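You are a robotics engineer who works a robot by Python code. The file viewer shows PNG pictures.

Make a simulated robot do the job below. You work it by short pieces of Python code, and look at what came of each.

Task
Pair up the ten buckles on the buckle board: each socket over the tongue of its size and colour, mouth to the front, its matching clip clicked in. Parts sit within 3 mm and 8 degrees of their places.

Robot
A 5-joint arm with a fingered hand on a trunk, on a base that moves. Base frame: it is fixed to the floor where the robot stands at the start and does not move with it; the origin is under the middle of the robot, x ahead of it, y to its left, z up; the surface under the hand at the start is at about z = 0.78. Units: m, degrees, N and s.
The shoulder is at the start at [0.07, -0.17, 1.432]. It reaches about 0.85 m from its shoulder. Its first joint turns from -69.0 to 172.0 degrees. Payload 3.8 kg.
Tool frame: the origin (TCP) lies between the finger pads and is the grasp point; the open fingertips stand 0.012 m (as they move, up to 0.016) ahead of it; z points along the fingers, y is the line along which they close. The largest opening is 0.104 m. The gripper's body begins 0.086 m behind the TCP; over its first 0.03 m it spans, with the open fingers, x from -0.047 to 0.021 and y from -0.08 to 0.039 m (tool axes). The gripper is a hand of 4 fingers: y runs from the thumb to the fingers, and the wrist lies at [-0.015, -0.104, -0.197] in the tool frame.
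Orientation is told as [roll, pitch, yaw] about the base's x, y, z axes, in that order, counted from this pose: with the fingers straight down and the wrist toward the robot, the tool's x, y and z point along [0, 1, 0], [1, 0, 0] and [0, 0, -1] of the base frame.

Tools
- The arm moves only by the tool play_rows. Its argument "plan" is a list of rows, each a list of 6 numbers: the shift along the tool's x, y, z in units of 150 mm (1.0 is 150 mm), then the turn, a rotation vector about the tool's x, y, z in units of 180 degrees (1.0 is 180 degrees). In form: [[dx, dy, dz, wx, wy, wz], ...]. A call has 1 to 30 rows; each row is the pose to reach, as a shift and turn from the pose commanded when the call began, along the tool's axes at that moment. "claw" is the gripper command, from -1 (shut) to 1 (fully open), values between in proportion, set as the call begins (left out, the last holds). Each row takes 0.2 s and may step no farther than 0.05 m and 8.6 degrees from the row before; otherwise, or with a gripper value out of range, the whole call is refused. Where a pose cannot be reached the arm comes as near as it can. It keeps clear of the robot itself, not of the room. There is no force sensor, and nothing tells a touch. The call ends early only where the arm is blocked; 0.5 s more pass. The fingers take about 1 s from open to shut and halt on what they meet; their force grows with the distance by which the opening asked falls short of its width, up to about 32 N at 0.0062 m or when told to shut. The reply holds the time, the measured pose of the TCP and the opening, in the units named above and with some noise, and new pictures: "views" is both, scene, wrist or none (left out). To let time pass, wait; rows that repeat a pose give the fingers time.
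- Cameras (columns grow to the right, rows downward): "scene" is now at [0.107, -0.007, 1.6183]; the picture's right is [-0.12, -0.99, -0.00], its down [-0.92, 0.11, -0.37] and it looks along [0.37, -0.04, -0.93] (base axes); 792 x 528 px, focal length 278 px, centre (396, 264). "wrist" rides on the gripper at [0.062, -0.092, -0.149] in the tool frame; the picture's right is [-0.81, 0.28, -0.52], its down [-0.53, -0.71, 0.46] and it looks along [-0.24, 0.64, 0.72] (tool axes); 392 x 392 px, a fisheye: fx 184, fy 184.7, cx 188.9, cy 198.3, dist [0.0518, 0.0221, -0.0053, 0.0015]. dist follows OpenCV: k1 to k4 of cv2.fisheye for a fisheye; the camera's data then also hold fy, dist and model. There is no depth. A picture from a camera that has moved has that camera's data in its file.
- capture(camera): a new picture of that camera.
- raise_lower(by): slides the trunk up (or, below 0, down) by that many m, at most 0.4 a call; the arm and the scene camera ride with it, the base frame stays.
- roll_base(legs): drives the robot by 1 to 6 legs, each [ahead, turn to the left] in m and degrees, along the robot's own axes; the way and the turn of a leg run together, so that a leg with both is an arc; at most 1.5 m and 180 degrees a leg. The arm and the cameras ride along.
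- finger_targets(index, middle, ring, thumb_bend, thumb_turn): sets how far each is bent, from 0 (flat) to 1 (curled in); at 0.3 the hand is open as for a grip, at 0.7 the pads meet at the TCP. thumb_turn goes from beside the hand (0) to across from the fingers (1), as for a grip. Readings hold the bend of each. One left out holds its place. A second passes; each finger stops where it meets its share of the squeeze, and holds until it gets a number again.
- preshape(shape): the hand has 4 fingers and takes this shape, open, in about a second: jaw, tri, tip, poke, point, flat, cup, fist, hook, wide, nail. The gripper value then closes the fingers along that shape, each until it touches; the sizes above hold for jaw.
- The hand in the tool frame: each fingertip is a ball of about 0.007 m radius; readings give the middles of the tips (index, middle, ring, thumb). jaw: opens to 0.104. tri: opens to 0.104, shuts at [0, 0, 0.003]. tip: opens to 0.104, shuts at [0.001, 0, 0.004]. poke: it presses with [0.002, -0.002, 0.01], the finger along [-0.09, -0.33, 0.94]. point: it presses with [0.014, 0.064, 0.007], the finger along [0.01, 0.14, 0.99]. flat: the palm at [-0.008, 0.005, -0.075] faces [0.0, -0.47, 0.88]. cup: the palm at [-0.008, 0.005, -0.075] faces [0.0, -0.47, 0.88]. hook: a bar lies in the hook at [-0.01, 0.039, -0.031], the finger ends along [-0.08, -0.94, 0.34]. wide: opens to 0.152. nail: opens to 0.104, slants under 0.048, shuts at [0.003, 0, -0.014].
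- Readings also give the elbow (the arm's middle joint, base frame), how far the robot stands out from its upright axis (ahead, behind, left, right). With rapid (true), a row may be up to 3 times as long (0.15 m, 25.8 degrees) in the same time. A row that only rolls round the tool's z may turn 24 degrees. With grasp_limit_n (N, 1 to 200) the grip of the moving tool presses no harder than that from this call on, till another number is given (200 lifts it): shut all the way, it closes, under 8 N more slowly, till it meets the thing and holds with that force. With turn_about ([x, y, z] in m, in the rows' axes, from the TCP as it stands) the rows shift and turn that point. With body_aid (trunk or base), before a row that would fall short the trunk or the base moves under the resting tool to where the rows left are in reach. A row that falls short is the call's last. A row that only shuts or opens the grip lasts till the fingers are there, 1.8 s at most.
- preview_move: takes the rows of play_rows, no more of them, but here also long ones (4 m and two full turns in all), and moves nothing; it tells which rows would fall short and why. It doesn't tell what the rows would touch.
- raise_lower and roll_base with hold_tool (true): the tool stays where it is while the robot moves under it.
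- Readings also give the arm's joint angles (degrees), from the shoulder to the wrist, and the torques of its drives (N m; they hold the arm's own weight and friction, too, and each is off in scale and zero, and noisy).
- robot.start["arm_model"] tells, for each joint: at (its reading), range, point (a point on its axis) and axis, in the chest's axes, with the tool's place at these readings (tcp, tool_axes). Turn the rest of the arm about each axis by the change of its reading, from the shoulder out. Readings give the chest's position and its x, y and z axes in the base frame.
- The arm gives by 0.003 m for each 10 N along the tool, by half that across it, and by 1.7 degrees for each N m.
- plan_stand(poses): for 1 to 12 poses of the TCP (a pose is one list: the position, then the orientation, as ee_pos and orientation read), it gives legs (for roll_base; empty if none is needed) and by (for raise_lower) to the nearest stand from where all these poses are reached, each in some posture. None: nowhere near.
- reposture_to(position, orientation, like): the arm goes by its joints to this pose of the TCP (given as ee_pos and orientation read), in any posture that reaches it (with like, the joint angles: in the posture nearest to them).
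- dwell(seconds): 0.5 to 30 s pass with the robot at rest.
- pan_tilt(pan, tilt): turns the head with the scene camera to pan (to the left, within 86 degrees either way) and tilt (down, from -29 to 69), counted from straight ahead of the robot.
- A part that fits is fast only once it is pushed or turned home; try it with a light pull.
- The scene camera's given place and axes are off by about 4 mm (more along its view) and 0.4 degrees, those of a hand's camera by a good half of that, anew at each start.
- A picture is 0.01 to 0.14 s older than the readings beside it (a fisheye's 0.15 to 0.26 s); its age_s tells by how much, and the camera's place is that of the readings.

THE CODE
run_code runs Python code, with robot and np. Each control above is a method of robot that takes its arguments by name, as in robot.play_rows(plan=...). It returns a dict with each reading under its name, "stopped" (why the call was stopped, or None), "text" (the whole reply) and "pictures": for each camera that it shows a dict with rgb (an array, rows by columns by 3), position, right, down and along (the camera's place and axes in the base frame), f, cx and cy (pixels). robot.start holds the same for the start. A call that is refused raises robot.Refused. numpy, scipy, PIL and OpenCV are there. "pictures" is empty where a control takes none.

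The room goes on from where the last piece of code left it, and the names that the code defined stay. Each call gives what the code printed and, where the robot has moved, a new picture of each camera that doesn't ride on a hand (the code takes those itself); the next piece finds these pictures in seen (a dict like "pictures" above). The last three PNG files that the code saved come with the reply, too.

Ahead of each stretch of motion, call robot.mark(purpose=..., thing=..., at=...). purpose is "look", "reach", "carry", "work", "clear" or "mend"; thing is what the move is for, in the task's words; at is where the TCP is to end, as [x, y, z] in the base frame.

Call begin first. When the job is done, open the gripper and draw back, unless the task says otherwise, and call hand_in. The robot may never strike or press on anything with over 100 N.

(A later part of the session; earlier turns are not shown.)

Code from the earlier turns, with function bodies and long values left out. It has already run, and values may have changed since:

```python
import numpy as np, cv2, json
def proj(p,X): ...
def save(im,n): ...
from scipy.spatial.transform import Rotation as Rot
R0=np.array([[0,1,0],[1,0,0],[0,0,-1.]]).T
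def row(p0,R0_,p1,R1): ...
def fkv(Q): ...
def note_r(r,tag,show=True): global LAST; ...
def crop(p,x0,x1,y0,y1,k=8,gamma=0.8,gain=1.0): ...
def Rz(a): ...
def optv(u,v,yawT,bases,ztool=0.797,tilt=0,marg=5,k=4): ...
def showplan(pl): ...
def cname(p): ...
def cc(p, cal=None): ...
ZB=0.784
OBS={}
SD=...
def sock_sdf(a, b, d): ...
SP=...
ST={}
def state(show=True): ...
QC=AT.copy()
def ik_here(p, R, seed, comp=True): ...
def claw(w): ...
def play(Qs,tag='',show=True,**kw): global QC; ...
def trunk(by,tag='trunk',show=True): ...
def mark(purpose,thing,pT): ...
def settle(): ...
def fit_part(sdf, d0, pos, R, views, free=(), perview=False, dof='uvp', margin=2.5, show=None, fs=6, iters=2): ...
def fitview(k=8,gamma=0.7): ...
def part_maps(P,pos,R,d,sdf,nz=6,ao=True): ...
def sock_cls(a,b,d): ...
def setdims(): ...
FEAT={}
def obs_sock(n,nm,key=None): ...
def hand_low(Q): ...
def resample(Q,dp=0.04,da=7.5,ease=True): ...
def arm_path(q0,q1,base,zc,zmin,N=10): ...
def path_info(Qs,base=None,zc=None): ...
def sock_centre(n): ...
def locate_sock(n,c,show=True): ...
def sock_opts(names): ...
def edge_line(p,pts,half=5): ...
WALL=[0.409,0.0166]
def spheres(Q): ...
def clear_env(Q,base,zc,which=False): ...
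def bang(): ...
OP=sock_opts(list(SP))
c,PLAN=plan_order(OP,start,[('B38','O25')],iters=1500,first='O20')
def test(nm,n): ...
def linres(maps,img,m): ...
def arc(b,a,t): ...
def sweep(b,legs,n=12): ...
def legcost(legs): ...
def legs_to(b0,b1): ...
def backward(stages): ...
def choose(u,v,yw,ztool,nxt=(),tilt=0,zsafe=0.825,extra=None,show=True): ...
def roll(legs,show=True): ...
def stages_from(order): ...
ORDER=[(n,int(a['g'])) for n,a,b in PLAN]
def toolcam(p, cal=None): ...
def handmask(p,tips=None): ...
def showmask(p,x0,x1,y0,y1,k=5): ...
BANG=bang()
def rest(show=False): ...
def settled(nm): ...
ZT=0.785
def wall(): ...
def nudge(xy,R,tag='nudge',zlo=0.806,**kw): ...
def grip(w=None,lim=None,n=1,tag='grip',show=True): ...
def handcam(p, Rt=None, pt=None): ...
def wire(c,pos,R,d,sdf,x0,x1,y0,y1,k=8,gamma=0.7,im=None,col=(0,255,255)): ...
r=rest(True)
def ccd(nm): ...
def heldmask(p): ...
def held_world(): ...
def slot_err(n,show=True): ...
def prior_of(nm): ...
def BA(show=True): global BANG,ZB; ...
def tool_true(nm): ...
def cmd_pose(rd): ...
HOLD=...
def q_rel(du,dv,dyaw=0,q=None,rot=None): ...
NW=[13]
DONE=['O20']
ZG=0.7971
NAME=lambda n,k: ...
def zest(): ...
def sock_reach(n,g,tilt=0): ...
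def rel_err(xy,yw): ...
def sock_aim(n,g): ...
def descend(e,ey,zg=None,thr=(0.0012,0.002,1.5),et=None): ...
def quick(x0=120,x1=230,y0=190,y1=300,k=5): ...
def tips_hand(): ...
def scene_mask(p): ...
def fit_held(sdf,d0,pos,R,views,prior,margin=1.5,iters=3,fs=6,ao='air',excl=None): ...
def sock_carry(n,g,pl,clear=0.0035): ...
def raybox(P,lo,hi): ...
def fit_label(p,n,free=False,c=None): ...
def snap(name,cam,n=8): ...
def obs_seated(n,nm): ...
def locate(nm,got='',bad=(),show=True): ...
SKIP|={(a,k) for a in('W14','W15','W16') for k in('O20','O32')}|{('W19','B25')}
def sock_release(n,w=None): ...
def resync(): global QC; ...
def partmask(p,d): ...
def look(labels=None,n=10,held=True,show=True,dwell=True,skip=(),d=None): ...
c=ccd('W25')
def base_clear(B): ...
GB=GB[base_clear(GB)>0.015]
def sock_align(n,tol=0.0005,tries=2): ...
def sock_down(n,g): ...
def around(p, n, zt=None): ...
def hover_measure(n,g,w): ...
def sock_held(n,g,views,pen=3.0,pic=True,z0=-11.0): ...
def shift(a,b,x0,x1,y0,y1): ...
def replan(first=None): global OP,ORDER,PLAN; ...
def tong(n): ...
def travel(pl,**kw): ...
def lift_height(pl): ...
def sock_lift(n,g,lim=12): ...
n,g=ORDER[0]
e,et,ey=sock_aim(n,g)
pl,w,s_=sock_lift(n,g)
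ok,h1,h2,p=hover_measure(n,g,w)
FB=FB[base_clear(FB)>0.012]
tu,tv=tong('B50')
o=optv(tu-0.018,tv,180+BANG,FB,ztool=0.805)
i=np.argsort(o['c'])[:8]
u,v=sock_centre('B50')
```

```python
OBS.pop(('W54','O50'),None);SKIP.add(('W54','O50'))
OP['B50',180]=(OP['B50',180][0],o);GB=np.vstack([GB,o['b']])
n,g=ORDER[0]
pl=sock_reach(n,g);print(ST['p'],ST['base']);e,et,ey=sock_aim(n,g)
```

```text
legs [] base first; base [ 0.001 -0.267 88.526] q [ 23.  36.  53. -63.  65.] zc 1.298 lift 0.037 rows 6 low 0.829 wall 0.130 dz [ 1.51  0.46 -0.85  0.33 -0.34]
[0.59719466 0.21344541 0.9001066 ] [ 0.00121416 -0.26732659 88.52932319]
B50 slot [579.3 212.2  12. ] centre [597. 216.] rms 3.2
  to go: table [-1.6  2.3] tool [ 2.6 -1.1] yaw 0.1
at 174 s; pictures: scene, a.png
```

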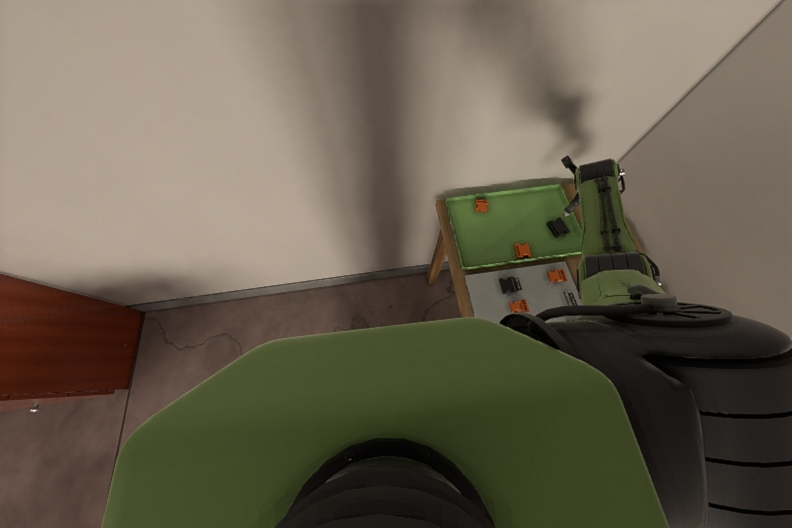

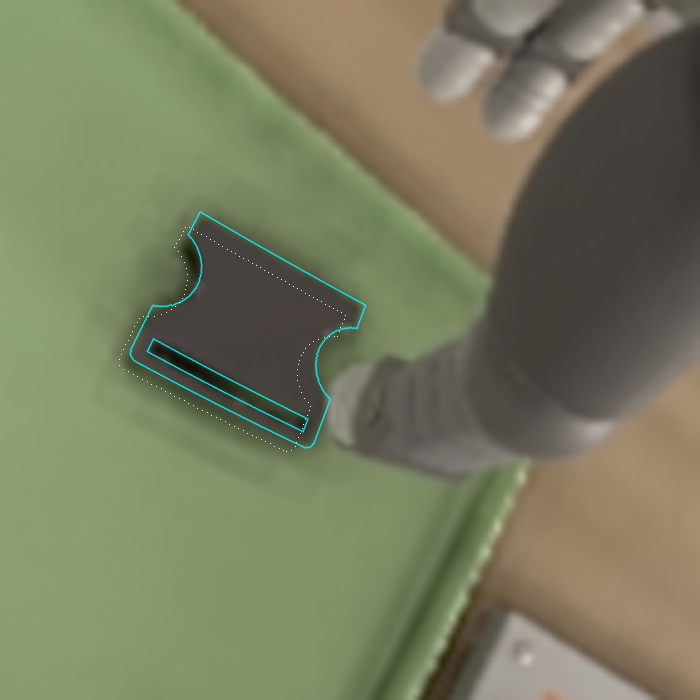

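```python
descend(e,ey,et=et,thr=(0.0035,0.002,1.5));p=quick()
assert around(p,n)<0.005
pl,w,s_=sock_lift(n,g);sock_held(n,g,[w],z0=-11.3)
```

```text
trunk -0.1035 t 175.6 w 0.0613 dq [ 0.2 -0.  -0.8  0.3  0.2] tq [10.11, 9.89, 3.82, 0.34, 0.12] 
  tcp [598.  212.7 798. ] yaw 11.96 tilt [ 0.03 -0.13] | base [   0.9 -267.4   88.5] zc 1300.1 | err [ 0.6 -0.2 -1.9] [-0.01  0.16 -0.34]
  zest 0.7976
  between fingers [ 0.7 -0.8] rms 3.1
w 0.0404
legs [[-0.03, -20.0]] base first; base [-0.005 -0.297 68.529] q [-61. 136.  73.  71.  34.] zc 1.096 lift 0.036 rows 28 low 0.823 wall 0.062 dz [ 2.05  0.22  0.49  0.22 -0.09]
w 0.0403
held [-17.9   0.4 -11.7] roll,pitch,yaw [ 0.2 -1.8 -0.3] rms 2.9 prior [-0.6 -0.6 -1.2  0.2 -0.1] tips [[26.6, 7.1, -4.6], [27.9, -9.8, -4.2], [-29.7, -0.4, -2.7]]
at 179 s; pictures: scene, a.png
```

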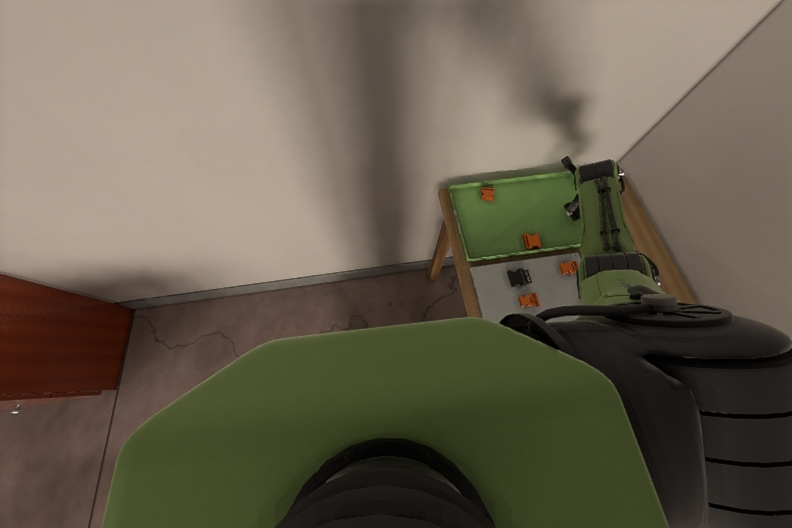

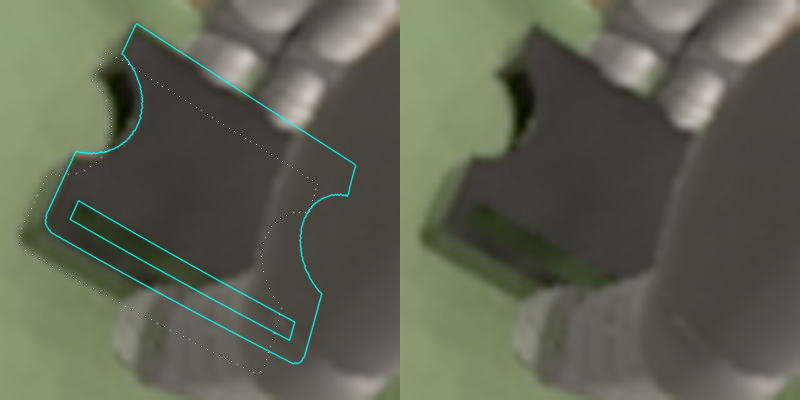

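```python
sock_carry(n,g,pl);print(QC.round(1));ok,h1,h2,p=hover_measure(n,g,w);print(ok)
save(crop(p,0,392,0,392,2),'b.png')
```

```text
landed off [0.4 0.  0.1]
Traceback (most recent call last):
  File "code92", line 2, in <module>
    sock_carry(n,g,pl);print(QC.round(1));ok,h1,h2,p=hover_measure(n,g,w);print(ok)
    ~~~~~~~~~~^^^^^^^^
  File "code61", line 38, in sock_carry
    travel(pl,show=False)
    ~~~~~~^^^^^^^^^^^^^^^
  File "code84", line 16, in travel
    arm(ik_here([pl['u'],pl['v']],Rtool(pl['yw'],pl['tilt']),pl['q'],comp=False)[0])
    ~~~^^^^^^^^^^^^^^^^^^^^^^^^^^^^^^^^^^^^^^^^^^^^^^^^^^^^^^^^^^^^^^^^^^^^^^^^^^^^^
  File "code84", line 11, in arm
    txt=robot.preview_move(plan=rows_chest(Qs[:30],QC))['text'];assert txt.startswith('every row'),txt
                                                                       ~~~~~~~~~~~~~~^^^^^^^^^^^^^
AssertionError: would fall short: row 27 (row 27: the arm can't take that pose from this posture; short by 0.016 m and 336.0 degrees; another posture of the arm reaches the last pose; with body_aid the robot looks for a place from which the rows are in reach)
fingertips at the last pose, as now bent (base frame): [[0.493, 0.027, 1.038], [0.49, 0.044, 1.038], [0.519, 0.065, 1.107], [0.547, 0.043, 1.039]]
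at 180 s; pictures: scene
```

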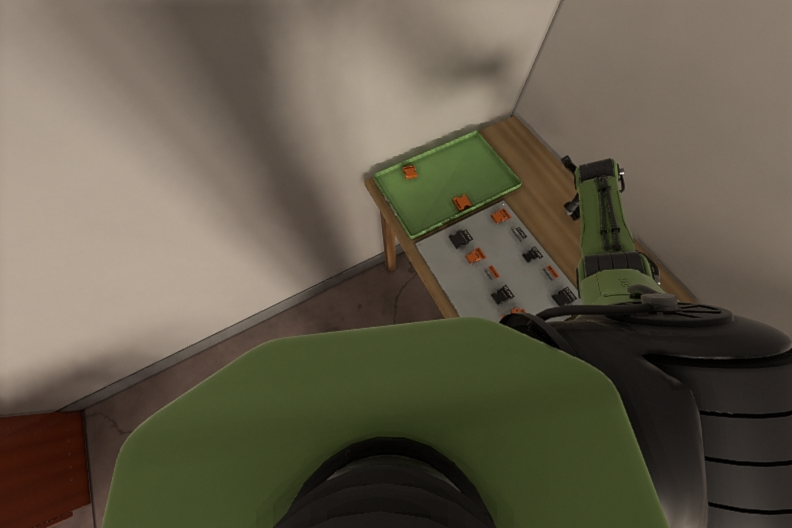

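```python
def rows_chest(Qs,q0):
    P0,R0_,_,_=fkv(q0);P,R,_,_=fkv(np.array(Qs));out=[];prev=np.zeros(3)
    for p_,r_ in zip(P,R):
        x=np.array(row(P0[0],R0_[0],p_,r_));m=np.linalg.norm(x[3:])
        if m>0.5:
            alt=x[3:]*(m-2)/m
            if np.linalg.norm(alt-prev)<np.linalg.norm(x[3:]-prev): x[3:]=alt
        prev=x[3:];out.append([float(a) for a in x])
    return out
pl['legs']=[]
sock_carry(n,g,pl);print(QC.round(1));ok,h1,h2,p=hover_measure(n,g,w);print(ok)
save(crop(p,0,392,0,392,2),'b.png')
```

```text
[-60.8 136.4  73.2  70.8  34. ]
W57 ['O25', 'B50', 'B20', 'O38', 'O32', 'B25'] [] tcp [518.2 -22.8 816.2] yaw -179.32 -read [-0.4 -0.1 -0.5] -cmd [-0.5  0.9 -0.4]
held [-18.1   0.3 -11.1] roll,pitch,yaw [ 0.  -0.7 -1. ] rms 5.9 prior [-0.4 -0.2 -0.4  0.  -0.3] tips [[27.2, 9.3, -3.9], [27.3, -8.9, -3.9], [-29.3, 0.0, -2.9]]
  slot - tongue [-0.65  1.62] yaw -0.32 bottom over board 11.9
True
at 190 s; pictures: scene, a.png, b.png
```

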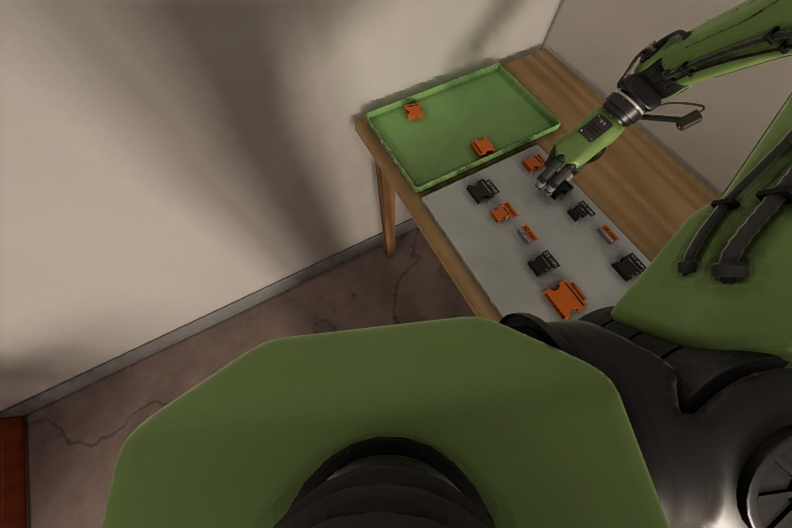

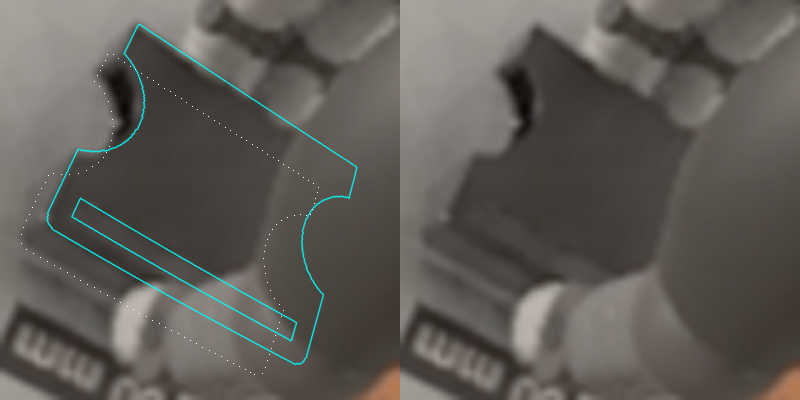

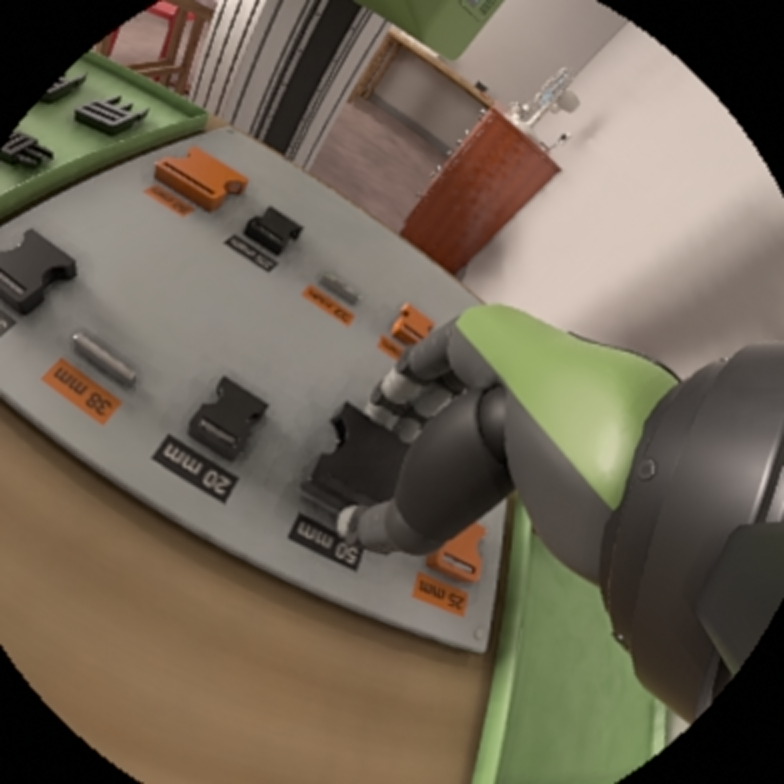

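```python
sock_align(n,tol=0.0006);sh=sock_down(n,g)
```

```text
slot - tongue [-0.65  1.62] yaw -0.32 bottom over board 11.9
W58 ['O25', 'B50', 'B20', 'O38', 'O32', 'B25'] [] tcp [519.1 -24.8 815. ] yaw -179.26 -read [ 0.3 -0.  -0.2] -cmd [-0.1  0.5 -1.8]
  slot - tongue [ 0.32 -0.4 ] yaw -0.26 bottom over board 10.8
W59 ['O25', 'B50', 'B20', 'O38', 'O32', 'B25'] [] tcp [519.3 -24.2 804.4] yaw -179.26 -read [-0.5 -0.2 -0.4] -cmd [ 0.1  1.1 -1.3]
  slot - tongue [0.51 0.28] yaw -0.26 bottom over board 0.3
  in-hand shift px [-0.14  0.12] w 0.0396 tq [11.43, 4.57, -2.79, 0.59, 0.2] before [12.33, 5.29, -3.18, 0.48, 0.08]
at 193 s; pictures: scene, a.png
```

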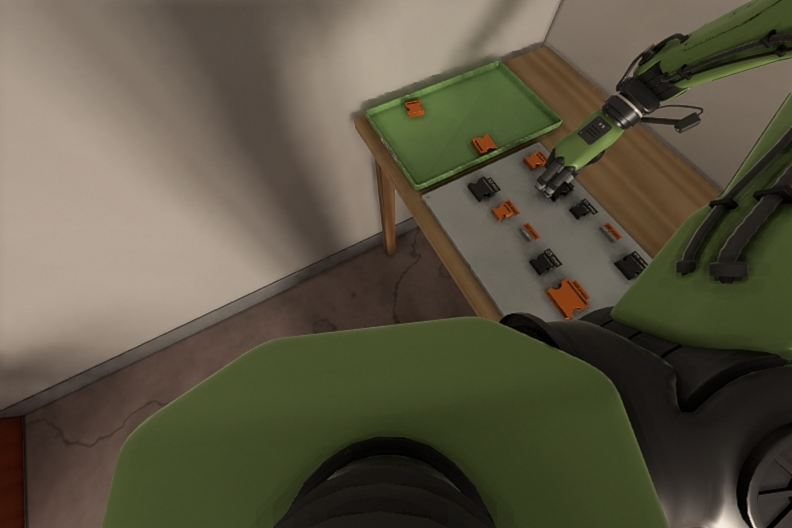

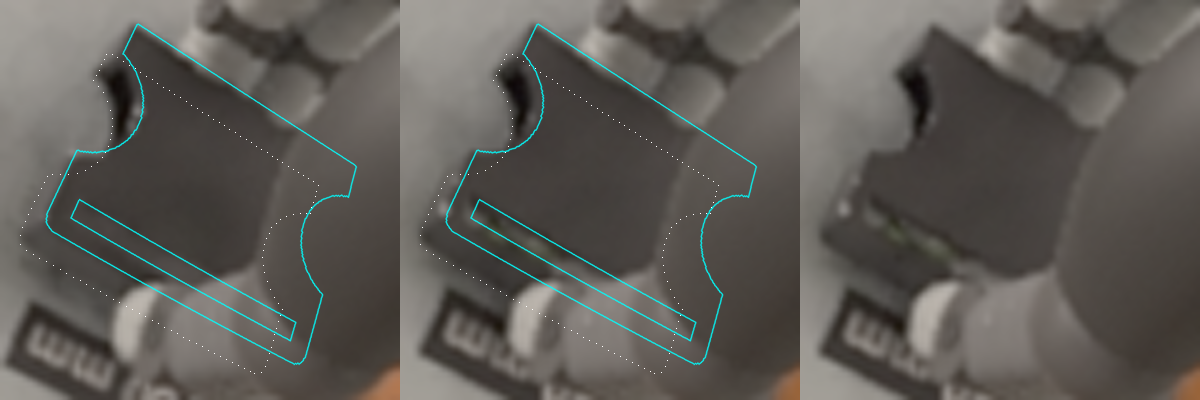

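```python
sock_release(n);print(DONE);assert n in DONE
replan();n,g=ORDER[0]
pl=sock_reach(n,g);print(ST['p'],ST['base']);e,et,ey=sock_aim(n,g)
```

```text
W60 ['O25', 'B20', 'O38', 'O32', 'B25'] [] tcp [519.1 -25.2 804. ] yaw -179.26 -read [-0.1  0.   0.1] -cmd [-0.2  0.2 -1.6]
  seated off [ 1.64 -0.52] yaw -1.5 rms 4.3
['O20', 'B25', 'B38', 'O50', 'B20', 'B32', 'O25']
Traceback (most recent call last):
  File "code95", line 2, in <module>
    sock_release(n);print(DONE);assert n in DONE
                                       ^^^^^^^^^
AssertionError
at 196 s; pictures: scene, b.png
```

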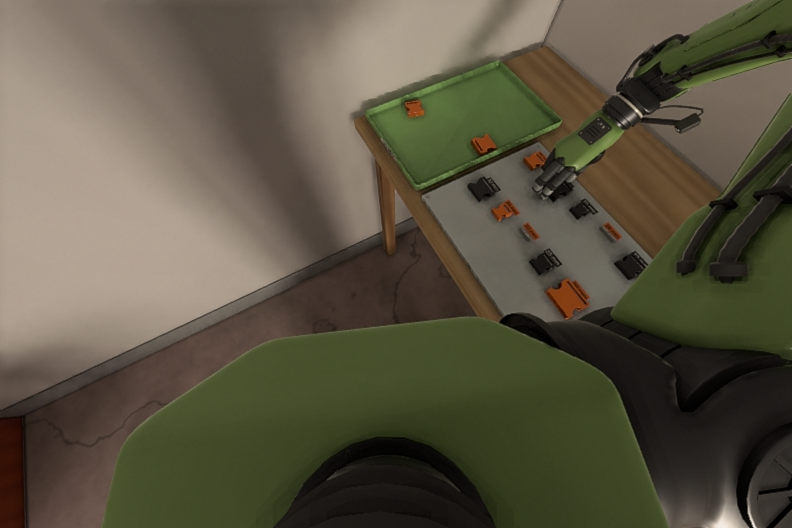

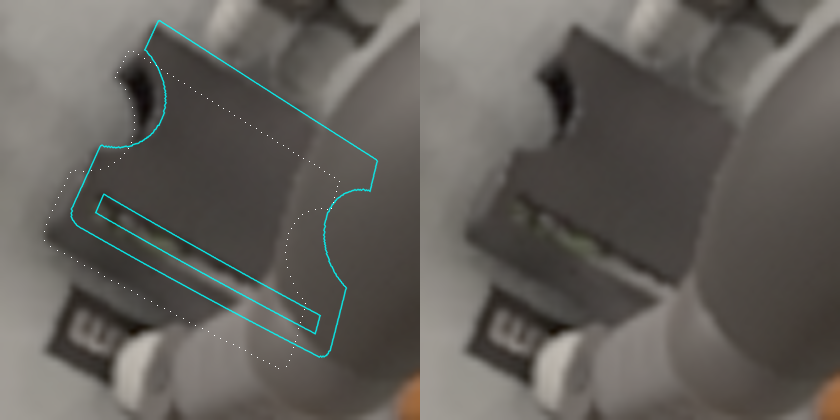

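```python
DONE.append(n);print({k:round(v[2]*1e3-785,1) for k,v in FEAT.items()},ZB)
for s_,d in SD.items(): d['h']=9.4+0.1*(s_-20)
replan();n,g=ORDER[0]
pl=sock_reach(n,g);print(ST['p'],ST['base']);e,et,ey=sock_aim(n,g)
```

```text
{'sO20': np.float64(9.7), 'sO25': np.float64(9.5), 'sO38': np.float64(11.4), 'sO50': np.float64(12.2), 'sB32': np.float64(10.2), 'sB38': np.float64(11.4), 'sB50': np.float64(12.5)} 0.7928503367425893
26.5 [('O38', 0), ('O32', 90)]
legs [[0.12, 12.5]] base first; base [ 0.027 -0.18  81.138] q [-61. 125.  88.  49.  41.] zc 1.160 lift 0.099 rows 4 low 0.825 wall 0.141 dz [1.17 0.14 0.26 0.11 0.  ]
  landed off [ 1.   0.  -0.5]
[0.45870859 0.14834976 0.85162366] [ 0.02778434 -0.17921523 80.69655773]
O38 slot [442.5 149.1  -5.2] centre [457.7 147.7] rms 5.6
  to go: table [-0.9 -1. ] tool [1.1 0.8] yaw -0.6
at 201 s; pictures: scene, a.png
```

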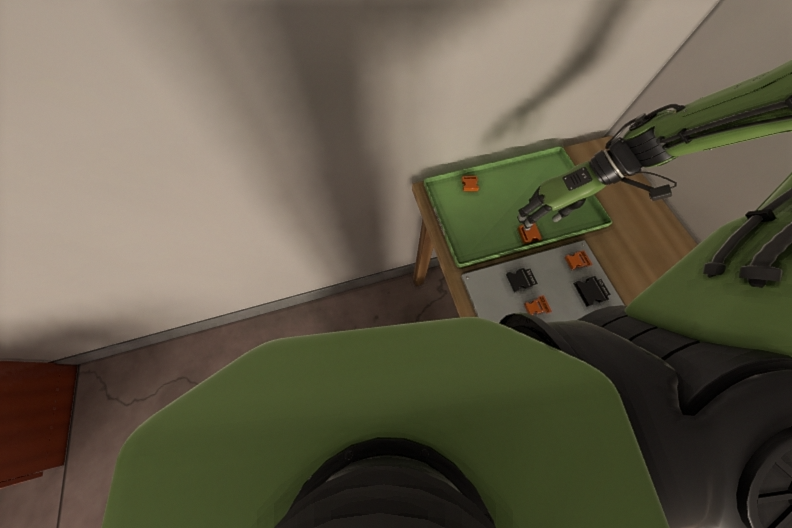

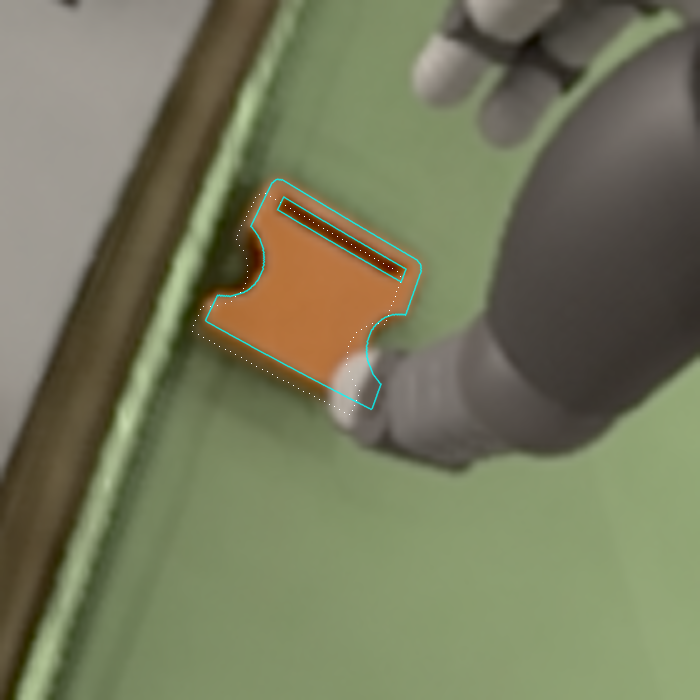

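```python
descend(e,ey,et=et,thr=(0.002,0.002,1.5));p=quick()
assert around(p,n)<0.004
pl,w,s_=sock_lift(n,g);sock_held(n,g,[w],pic=False);assert fit_part.rms<12 and np.abs(fit_held.pr).max()<3
sock_carry(n,g,pl);ok,h1,h2,p=hover_measure(n,g,w);assert ok
sock_align(n,tol=0.0007);sh=sock_down(n,g)
```

```text
trunk -0.0545 t 202.2 w 0.0561 dq [ 0.1 -0.1 -0.1  0.3 -0.1] tq [9.93, 5.5, -1.72, 0.32, 0.07] 
  tcp [456.2 148.6 797.4] yaw 175.53 tilt [-0.13  0.15] | base [  27.4 -179.5   80.7] zc 1156.4 | err [-0.6  0.2  0.5] [0.18 0.16 0.11]
  zest 0.7974
  between fingers [2.  1.3] rms 3.7
w 0.0362
legs [[-0.03, -12.5]] base first; base [ 0.02  -0.208 68.196] q [-47.  56. 119. -71. 111.] zc 1.303 lift 0.179 rows 23 low 0.822 wall 0.195 dz [-0.71  0.94 -0.67 -0.51  0.12]
w 0.035
held [ 13.4   0.3 -11.3] roll,pitch,yaw [-0.3 -3.8 -1.3] rms 7.4 prior [ 0.2 -0.4 -0.4 -0.3 -0.4] tips [[23.8, 8.8, -4.0], [24.1, -9.2, -3.6], [-26.6, 0.9, -3.4]]
  landed off [-0.2 -1.  -0.1]
W63 ['O25', 'B20', 'O32', 'B25'] [] tcp [ 525.7 -165.1  815.8] yaw 1.59 -read [ 0.2  0.5 -0.2] -cmd [ 1.  -0.6 -0.9]
held [ 13.2   0.7 -11.4] roll,pitch,yaw [-0.3 -4.8 -0.3] rms 5.9 prior [ 0.2 -0.7 -0.9 -0.2 -0.1] tips [[23.8, 8.8, -4.0], [24.1, -9.2, -3.6], [-26.9, -0.5, -3.3]]
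  slot - tongue [ 1.08 -0.13] yaw 0.38 bottom over board 11.6
  slot - tongue [ 1.08 -0.13] yaw 0.38 bottom over board 11.6
W64 ['O25', 'B20', 'O32', 'B25'] [] tcp [ 524.  -164.2  816.5] yaw 1.09 -read [ 0.5 -0.8 -1.2] -cmd [ 0.3  0.1 -0.5]
  slot - tongue [-0.65  0.63] yaw -0.12 bottom over board 12.3
W65 ['O25', 'B20', 'O32', 'B25'] [] tcp [ 524.6 -164.7  805. ] yaw 1.09 -read [-0.2 -0.5 -0.9] -cmd [ 0.8 -0.3 -0.6]
  slot - tongue [-0.06  0.09] yaw -0.13 bottom over board 0.8
  in-hand shift px [0.11 0.29] w 0.0348 tq [-0.54, 7.11, 3.46, 0.08, 0.18] before [-1.06, 7.66, 2.39, -0.28, 0.08]
at 218 s; pictures: scene, a.png
```

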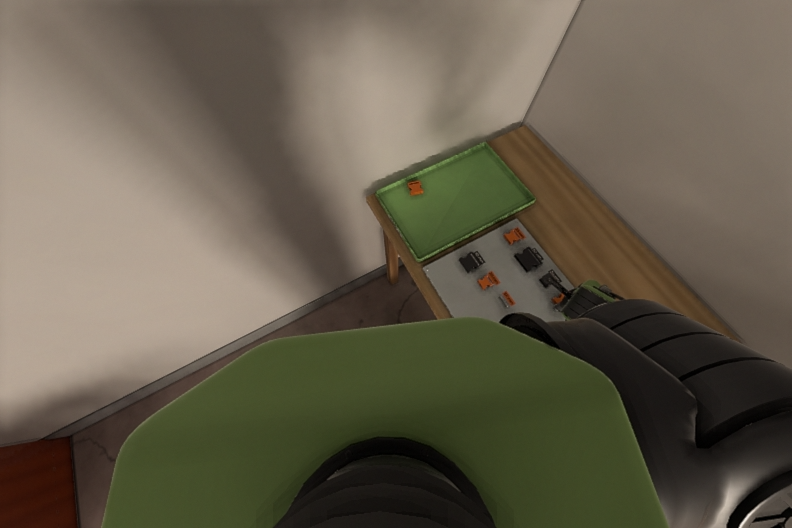

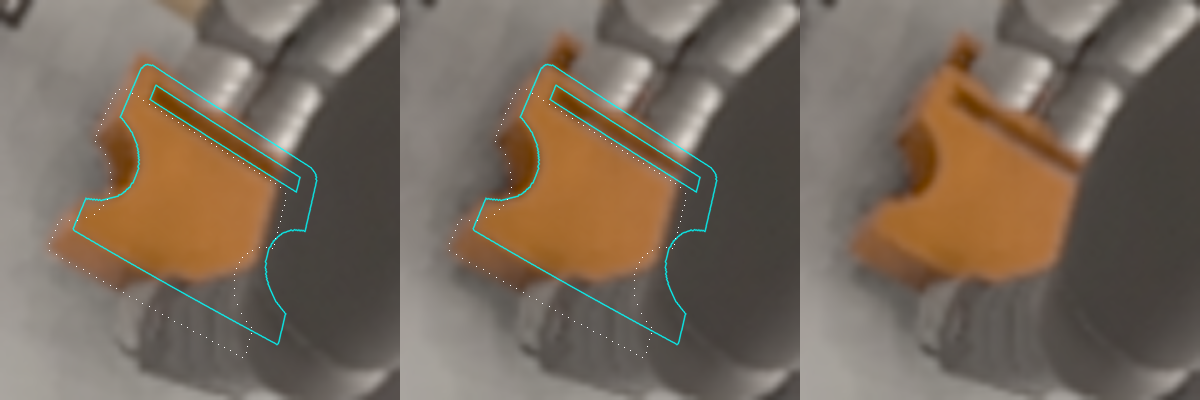

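```python
sock_release(n);print(DONE)
def rect(p,u0,u1,v0,v1,z,res=0.0002,grid=0.01,gain=1.0,gamma=0.7,c=None):
    c=cc(p) if c is None else c;us=u1-res*np.arange(int(round((u1-u0)/res)));vs=v1-res*np.arange(int(round((v1-v0)/res)))
    X=np.stack(np.broadcast_arrays(us[:,None],vs[None,:],z),-1)
    uv=proj(c,X).astype(np.float32)
    im=cv2.remap(c['rgb'].astype(np.float32),uv[...,0],uv[...,1],cv2.INTER_CUBIC)
    im=np.clip(255*(np.clip(im*gain,0,255)/255)**gamma,0,255).astype(np.uint8).copy()
    if grid:
        for x in np.arange(np.ceil(u0/grid)*grid,u1,grid):
            r=int(round((u1-x)/res)); cv2.line(im,(0,r),(8,r),(255,255,0),1); cv2.putText(im,'%d'%round(x*1e3),(10,r+4),0,0.4,(255,255,0),1)
        for y in np.arange(np.ceil(v0/grid)*grid,v1,grid):
            k=int(round((v1-y)/res)); cv2.line(im,(k,0),(k,8),(255,255,0),1); cv2.putText(im,'%d'%round(y*1e3),(k-12,20),0,0.4,(255,255,0),1)
    return im
save(np.concatenate([rect(None,0.29,0.70,-0.57,-0.30,0.794,res=0.0004,grid=0.02,gamma=0.6,c=ccd(k)) for k in ('W0','W1')],1),'a.png')
```

```text
W66 ['O25', 'B20', 'O32', 'B25'] [] tcp [ 524.  -164.3  804.8] yaw 1.12 -read [ 0.4 -0.3  0.5] -cmd [ 0.3 -0.  -0.8]
  seated off [0.16 0.21] yaw 0.3 rms 4.1
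['O20', 'B25', 'B38', 'O50', 'B20', 'B32', 'O25', 'B50', 'O38']
at 220 s; pictures: scene, b.png, a.png
```

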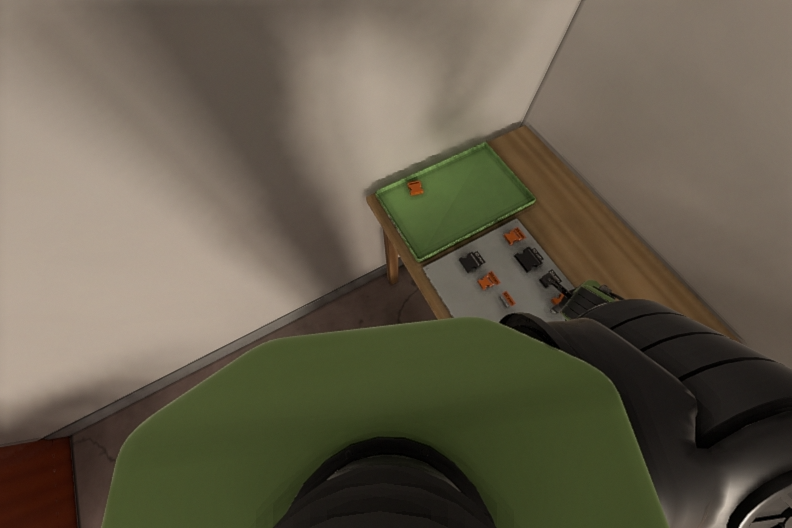

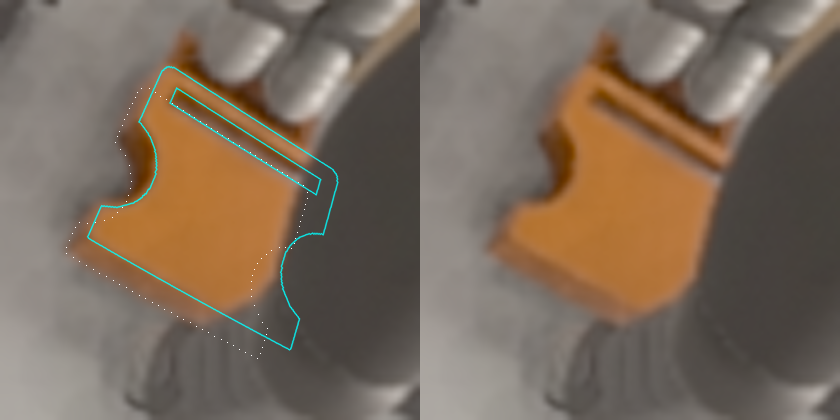

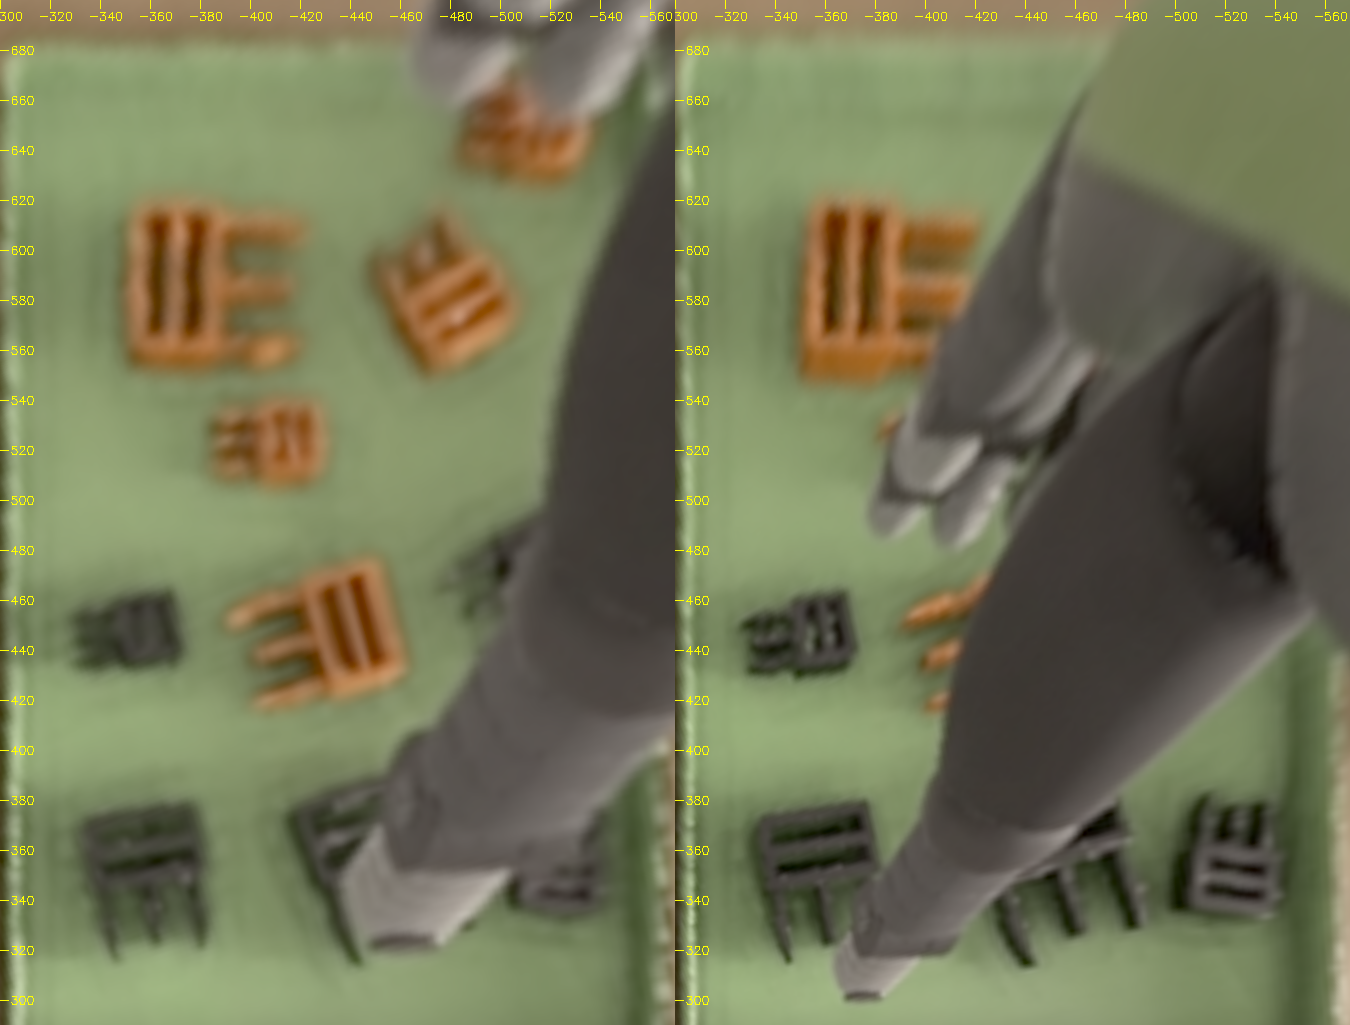

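```python
n,g='O32',90;d=SD[32];AG=0.003
def gp(n): u,v,ph=SP[n];return np.array([u,v])+AG*np.array([np.cos(np.radians(ph)),np.sin(np.radians(ph))])
u,v=gp(n);tu,tv=tong(n);nx=optv(tu-AG,tv,90+BANG,GB,ztool=0.805)
pl=choose(u,v,SP[n][2]+270,ZG,[nx])
mark('reach',NAME(n,'socket'),[u,v,ZG]);trunk(lift_height(pl),show=False)
r=robot.preshape(shape='tip');note_r(r,'tip',False);state(False);print(r['fingertips'],r['gripper_width'])
travel(pl,claw=claw(0.053),show=False);print(ST['p'],ST['base'],QC.round())
p=look([],held=False,show=False);c=cc(p);locate_sock(n,c);print(LAST['fingertips'],LAST['gripper_width'])
save(wire(c,np.array([*SP[n][:2],ZT]),Rz(SP[n][2]),d,sock_sdf,100,260,160,330,5,gamma=0.6),'a.png')
e,et,ey=rel_err(gp(n),SP[n][2]+270)
```

```text
Traceback (most recent call last):
  File "code99", line 5, in <module>
    pl=choose(u,v,SP[n][2]+270,ZG,[nx])
  File "code36", line 49, in choose
    raise Exception('no way')
Exception: no way
at 220 s; pictures: none, as the robot has not moved
```

```python
o=optv(u,v,SP[n][2]+270,GB);print(len(o['c']),u,v,SP[n],WALL)
if len(o['c']):
    i=np.argsort(o['c'])[:6];print(np.c_[o['b'][i],o['q'][i].round(),o['zc'][i]].round(3));print(clear_env(o['q'][i],o['b'][i],o['zc'][i],True))
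for a_ in [0.003,0.008,0.018]:
    u_,v_=SP[n][:2]+a_*np.array([np.cos(np.radians(SP[n][2])),np.sin(np.radians(SP[n][2]))])
    print(a_,[(tl,len(optv(u_,v_,SP[n][2]+270,GB,tilt=tl)['c'])) for tl in(0,-5,-10,-15)])
```

```text
0 0.3749178493404605 0.33938749363881293 [   0.37571466    0.34227974 -105.40275227] [np.float64(0.411177044702629), np.float64(0.0033982289705813133)]
0.003 [(0, 0), (-5, 182), (-10, 256), (-15, 324)]
0.008 [(0, 132), (-5, 187), (-10, 259), (-15, 319)]
0.018 [(0, 136), (-5, 198), (-10, 260), (-15, 323)]
at 220 s; pictures: none, as the robot has not moved
```

```python
HANDS=np.array([[0,0,-0.03,0.03],[0,0.04,-0.03,0.025],[0,-0.04,-0.03,0.025],[-0.013,0.035,-0.065,0.038],[-0.013,0.005,-0.085,0.04],[-0.013,-0.04,-0.105,0.042],[-0.015,-0.08,-0.16,0.05],[0.062,-0.095,-0.155,0.03]])
AG=0.004;u,v=gp(n)
pl=choose(u,v,SP[n][2]+270,ZG,[nx])
mark('reach',NAME(n,'socket'),[u,v,ZG]);trunk(lift_height(pl),show=False)
r=robot.preshape(shape='tip');note_r(r,'tip',False);state(False);print(r['fingertips'],r['gripper_width'])
travel(pl,claw=claw(0.053),show=False);print(ST['p'],ST['base'],QC.round())
p=look([],held=False,show=False);c=cc(p);locate_sock(n,c);print(LAST['fingertips'],LAST['gripper_width'])
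save(wire(c,np.array([*SP[n][:2],ZT]),Rz(SP[n][2]),d,sock_sdf,100,260,160,330,5,gamma=0.6),'a.png')
e,et,ey=rel_err(gp(n),SP[n][2]+270)
```

```text
Traceback (most recent call last):
  File "code101", line 4, in <module>
    pl=choose(u,v,SP[n][2]+270,ZG,[nx])
  File "code36", line 49, in choose
    raise Exception('no way')
Exception: no way
at 220 s; pictures: none, as the robot has not moved
```

```python
o=optv(u,v,SP[n][2]+270,GB);print(len(o['c']))
u_,v_=SP[n][:2]+0.01*np.array([np.cos(np.radians(SP[n][2])),np.sin(np.radians(SP[n][2]))]);o=optv(u_,v_,SP[n][2]+270,GB)
i=np.argsort(o['c'])[:4];print(np.c_[o['b'][i],o['q'][i].round(),o['zc'][i]].round(3));print(clear_env(o['q'][i],o['b'][i],o['zc'][i],True))
print(ST['base'],QC.round(),base_clear(ST['base']))
```

```text
0
[[  0.04   -0.06   98.    -61.    108.     97.     28.     50.      1.217]
 [  0.04   -0.03   93.    -60.    112.    102.     26.     50.      1.208]
 [  0.      0.03   83.    -61.    118.    103.     29.     46.      1.198]
 [  0.04    0.     88.    -60.    116.    107.     24.     49.      1.198]]
[[0.05  0.044 0.066 0.02  0.026 0.036 0.037 0.135 0.304 0.266 0.228 0.189 0.151 0.169 0.138 0.106 0.075 0.043]
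 [0.05  0.044 0.066 0.02  0.026 0.036 0.037 0.135 0.288 0.252 0.216 0.18  0.145 0.163 0.133 0.103 0.073 0.043]
 [0.05  0.044 0.066 0.02  0.026 0.036 0.037 0.135 0.258 0.229 0.2   0.171 0.142 0.16  0.131 0.102 0.073 0.043]
 [0.05  0.044 0.066 0.02  0.026 0.036 0.037 0.135 0.273 0.239 0.206 0.172 0.139 0.157 0.128 0.1   0.072 0.043]]
[ 0.01971551 -0.20822548 68.04193763] [-48.  57. 119. -70. 110.] [0.04528449]
at 220 s; pictures: none, as the robot has not moved
```

```python
WALL0=list(WALL);WALL[0]+=0.006
pl=choose(u,v,SP[n][2]+270,ZG,[nx])
mark('reach',NAME(n,'socket'),[u,v,ZG]);trunk(lift_height(pl),show=False)
r=robot.preshape(shape='tip');note_r(r,'tip',False);state(False);print(r['fingertips'],r['gripper_width'])
travel(pl,claw=claw(0.053),show=False);print(ST['p'],ST['base'],QC.round())
p=look([],held=False,show=False);c=cc(p);locate_sock(n,c);print(LAST['fingertips'],LAST['gripper_width'])
save(wire(c,np.array([*SP[n][:2],ZT]),Rz(SP[n][2]),d,sock_sdf,100,260,160,330,5,gamma=0.6),'a.png')
e,et,ey=rel_err(gp(n),SP[n][2]+270)
```

```text
legs [[0.195, 25.0]] base first; base [ 0.052 -0.017 93.042] q [-60. 112. 105.  23.  50.] zc 1.211 lift 0.033 rows 20 low 0.826 wall 0.020 dz [0.75 0.26 0.12 0.04 0.03]
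[[0.0011, 0.0573, 0.0034], [-0.0092, -0.0046, -0.0437], [-0.0251, -0.007, -0.0551], [-0.0003, -0.0602, 0.0018]] 0.1002
  landed off [-1.8 -1.6  0.8]
[0.3738414  0.33884636 0.91944565] [ 0.05005913 -0.02020566 93.8549515 ] [-61. 111. 104.  24.  49.]
O32 slot [ 375.4  342.2 -104.9] centre [371.8 328.8] rms 6.2
[[0.0007, 0.0326, 0.004], [-0.0085, -0.0037, -0.0476], [-0.0251, -0.007, -0.0551], [0.001, -0.0332, 0.0036]] 0.0517
  to go: table [0.7 0.1] tool [-0.3 -0.6] yaw 0.7
at 229 s; pictures: scene, a.png
```

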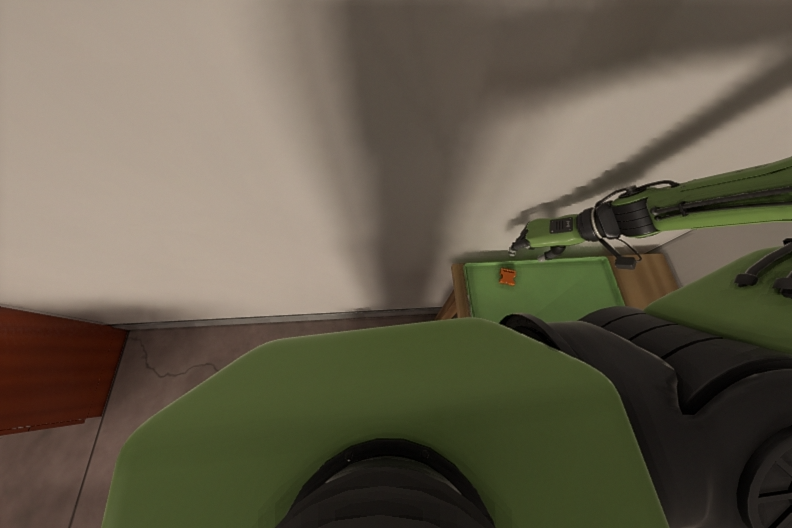

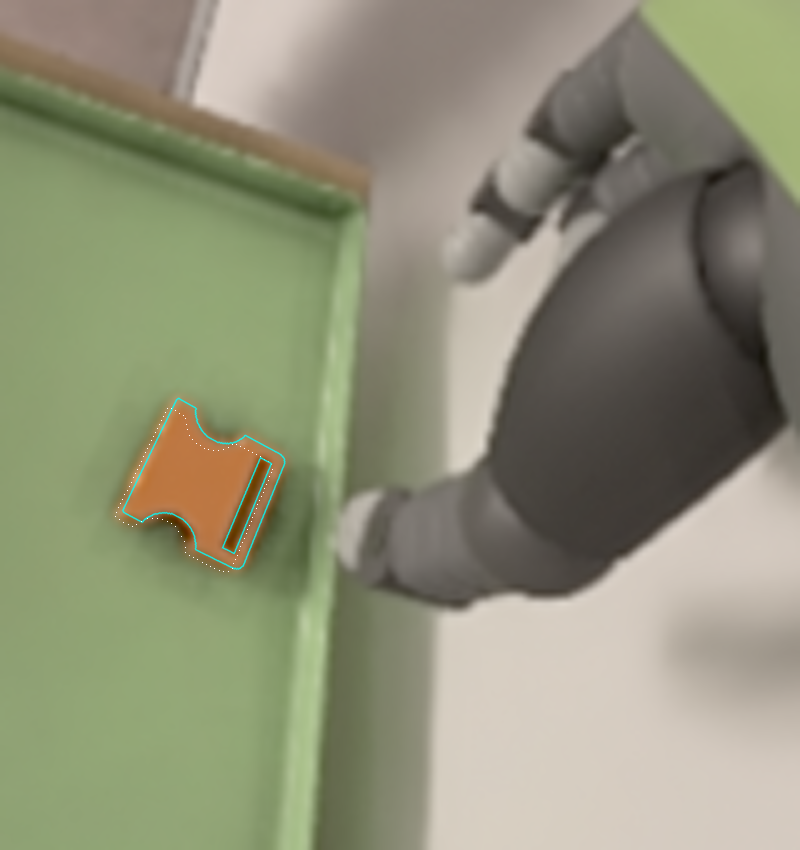

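```python
descend(e,ey,et=et);p=quick();p['mask']=handmask(p);locate_sock(n,cc(p));rel_err(gp(n),SP[n][2]+270)
```

```text
trunk -0.1210 t 230.8 w 0.0517 dq [ 0.1  0.2  0.2 -0.2  0.3] tq [6.52, 5.73, 0.05, 0.3, 0.05] 
  tcp [374.  339.3 797.6] yaw 164.40 tilt [0.03 0.02] | base [ 49.6 -20.4  93.9] zc 1215.3 | err [-0.6  1.9  0.3] [-0.08  0.03 -0.19]
  zest 0.7972
O32 slot [ 375.2  343.8 -105.1] centre [371.6 330.5] rms 7.5
  to go: table [0.1 0.6] tool [-0.6  0. ] yaw 0.5
at 231 s; pictures: scene, a.png
```

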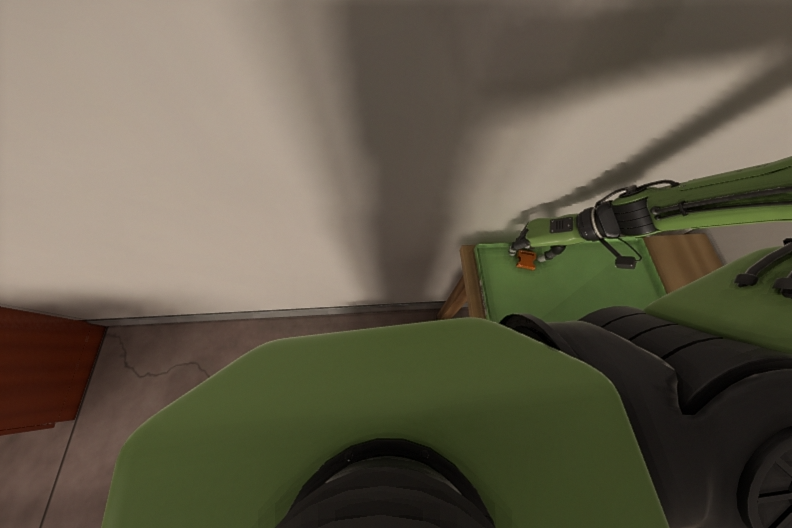

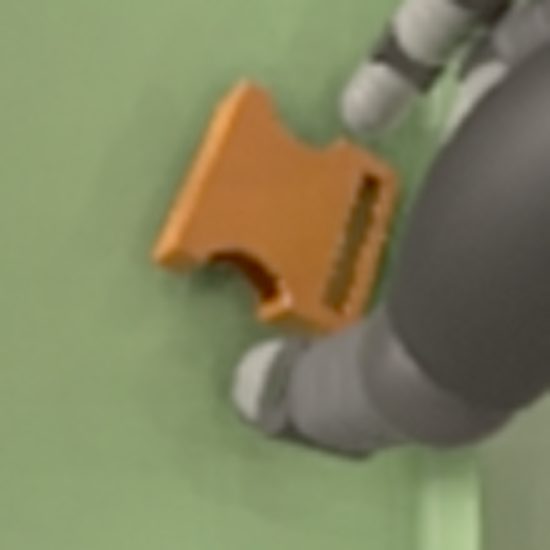

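```python
grip(None,12,n=3)
tu,tv=tong(n);pl=choose(tu-AG,tv,BANG+90,ZB+0.0115,[],zsafe=0.822)
mark('carry',NAME(n,'socket'),[tu-AG,tv,ZB+0.0115]);trunk(lift_height(pl),show=False)
NW[0]+=1;w=snap('W%d'%NW[0],'wrist',12);w['mask']=heldmask(w);s_=snap('S%d'%NW[0],'scene',3)
def side_held(n,views,z0=-11.3,pic=True,sig=4):
    d=SD[int(n[1:])];T=np.array(views[0]['read']['fingertips'])@R0.T;mid=(T[0]+T[3])/2;Rn=Rz(90.)
    def prior(pos,R):
        l=R.T@(mid-pos)*1e3;eu=Rot.from_matrix(Rn.T@R).as_euler('xyz',degrees=True)
        return [l[1]/1.0,(pos[2]*1e3-z0)/0.6,eu[0]/2,eu[1]/sig,eu[2]/4]
    pos,R=fit_held(sock_sdf,d,np.array([mid[0],-0.004,z0/1e3]),Rn,[handcam(p) for p in views],prior,excl=lambda a,b:(np.abs(a-4)<10)&(b<-d['W']/2+4.5))
    HOLD.update(pos=pos,R=R);eu=Rot.from_matrix(Rn.T@R).as_euler('xyz',degrees=True)
    print('held',(pos*1e3).round(1),'roll,pitch,yaw',eu.round(1),'rms %.1f'%fit_part.rms,'prior',fit_held.pr.round(1),'tips',(T[[0,3]]*1e3).round(1).tolist())
    ims=[]
    for p in views:
        c=handcam(p);uv=proj(c,np.array([0,0.008,-0.003])).round().astype(int);h,k=(40,5) if cname(p)=='wrist' else (20,10);bx=(uv[0]-h,uv[0]+h,uv[1]-h,uv[1]+h)
        ims+=[wire(c,pos,R,d,sock_sdf,*bx,k,gamma=0.55),crop(p,*bx,k,gamma=0.55)]
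    if pic: save(np.concatenate(ims,1),'a.png')
s_['mask']=np.zeros((528,792),bool)
side_held(n,[w],pic=False);side_held(n,[w,s_])
```

```text
grip t 232.7 w 0.0361 dq [ 0.   0.1  0.2 -0.3  0.2] tq [7.19, 6.35, -0.16, 0.37, 0.12] ["joints allow a turn about the tool's z of: [0.0, 0.0]"]
  tcp [374.4 339.1 797.1] yaw 164.38 tilt [0.05 0.02] | base [ 49.9 -20.2  93.9] zc 1215.3 | err [-0.3  1.5  0.1] [-0.09  0.02 -0.22]
  tips [[-0.6, 23.3, 4.5], [-9.8, -3.6, -55.4], [-0.2, -25.1, 2.3]]
legs [[-0.135, -42.5]] base first; base [ 0.01  -0.146 51.358] q [-59.  93. 133. -21.  60.] zc 1.217 lift 0.039 rows 6 low 0.822 wall 0.265 dz [ 0.6   0.88 -0.09  0.03 -0.02]
held [ -0.3  -4.5 -11.6] roll,pitch,yaw [ 0.1 -2.7  1.2] rms 7.2 prior [ 0.5 -0.5  0.  -0.7  0.3] tips [[23.3, -0.6, -4.5], [-25.1, -0.2, -2.3]]
held [ -0.4  -4.4 -11.5] roll,pitch,yaw [ 0.1 -2.9  1.1] rms 7.1 prior [ 0.4 -0.3  0.1 -0.7  0.3] tips [[23.3, -0.6, -4.5], [-25.1, -0.2, -2.3]]
at 234 s; pictures: scene, a.png
```

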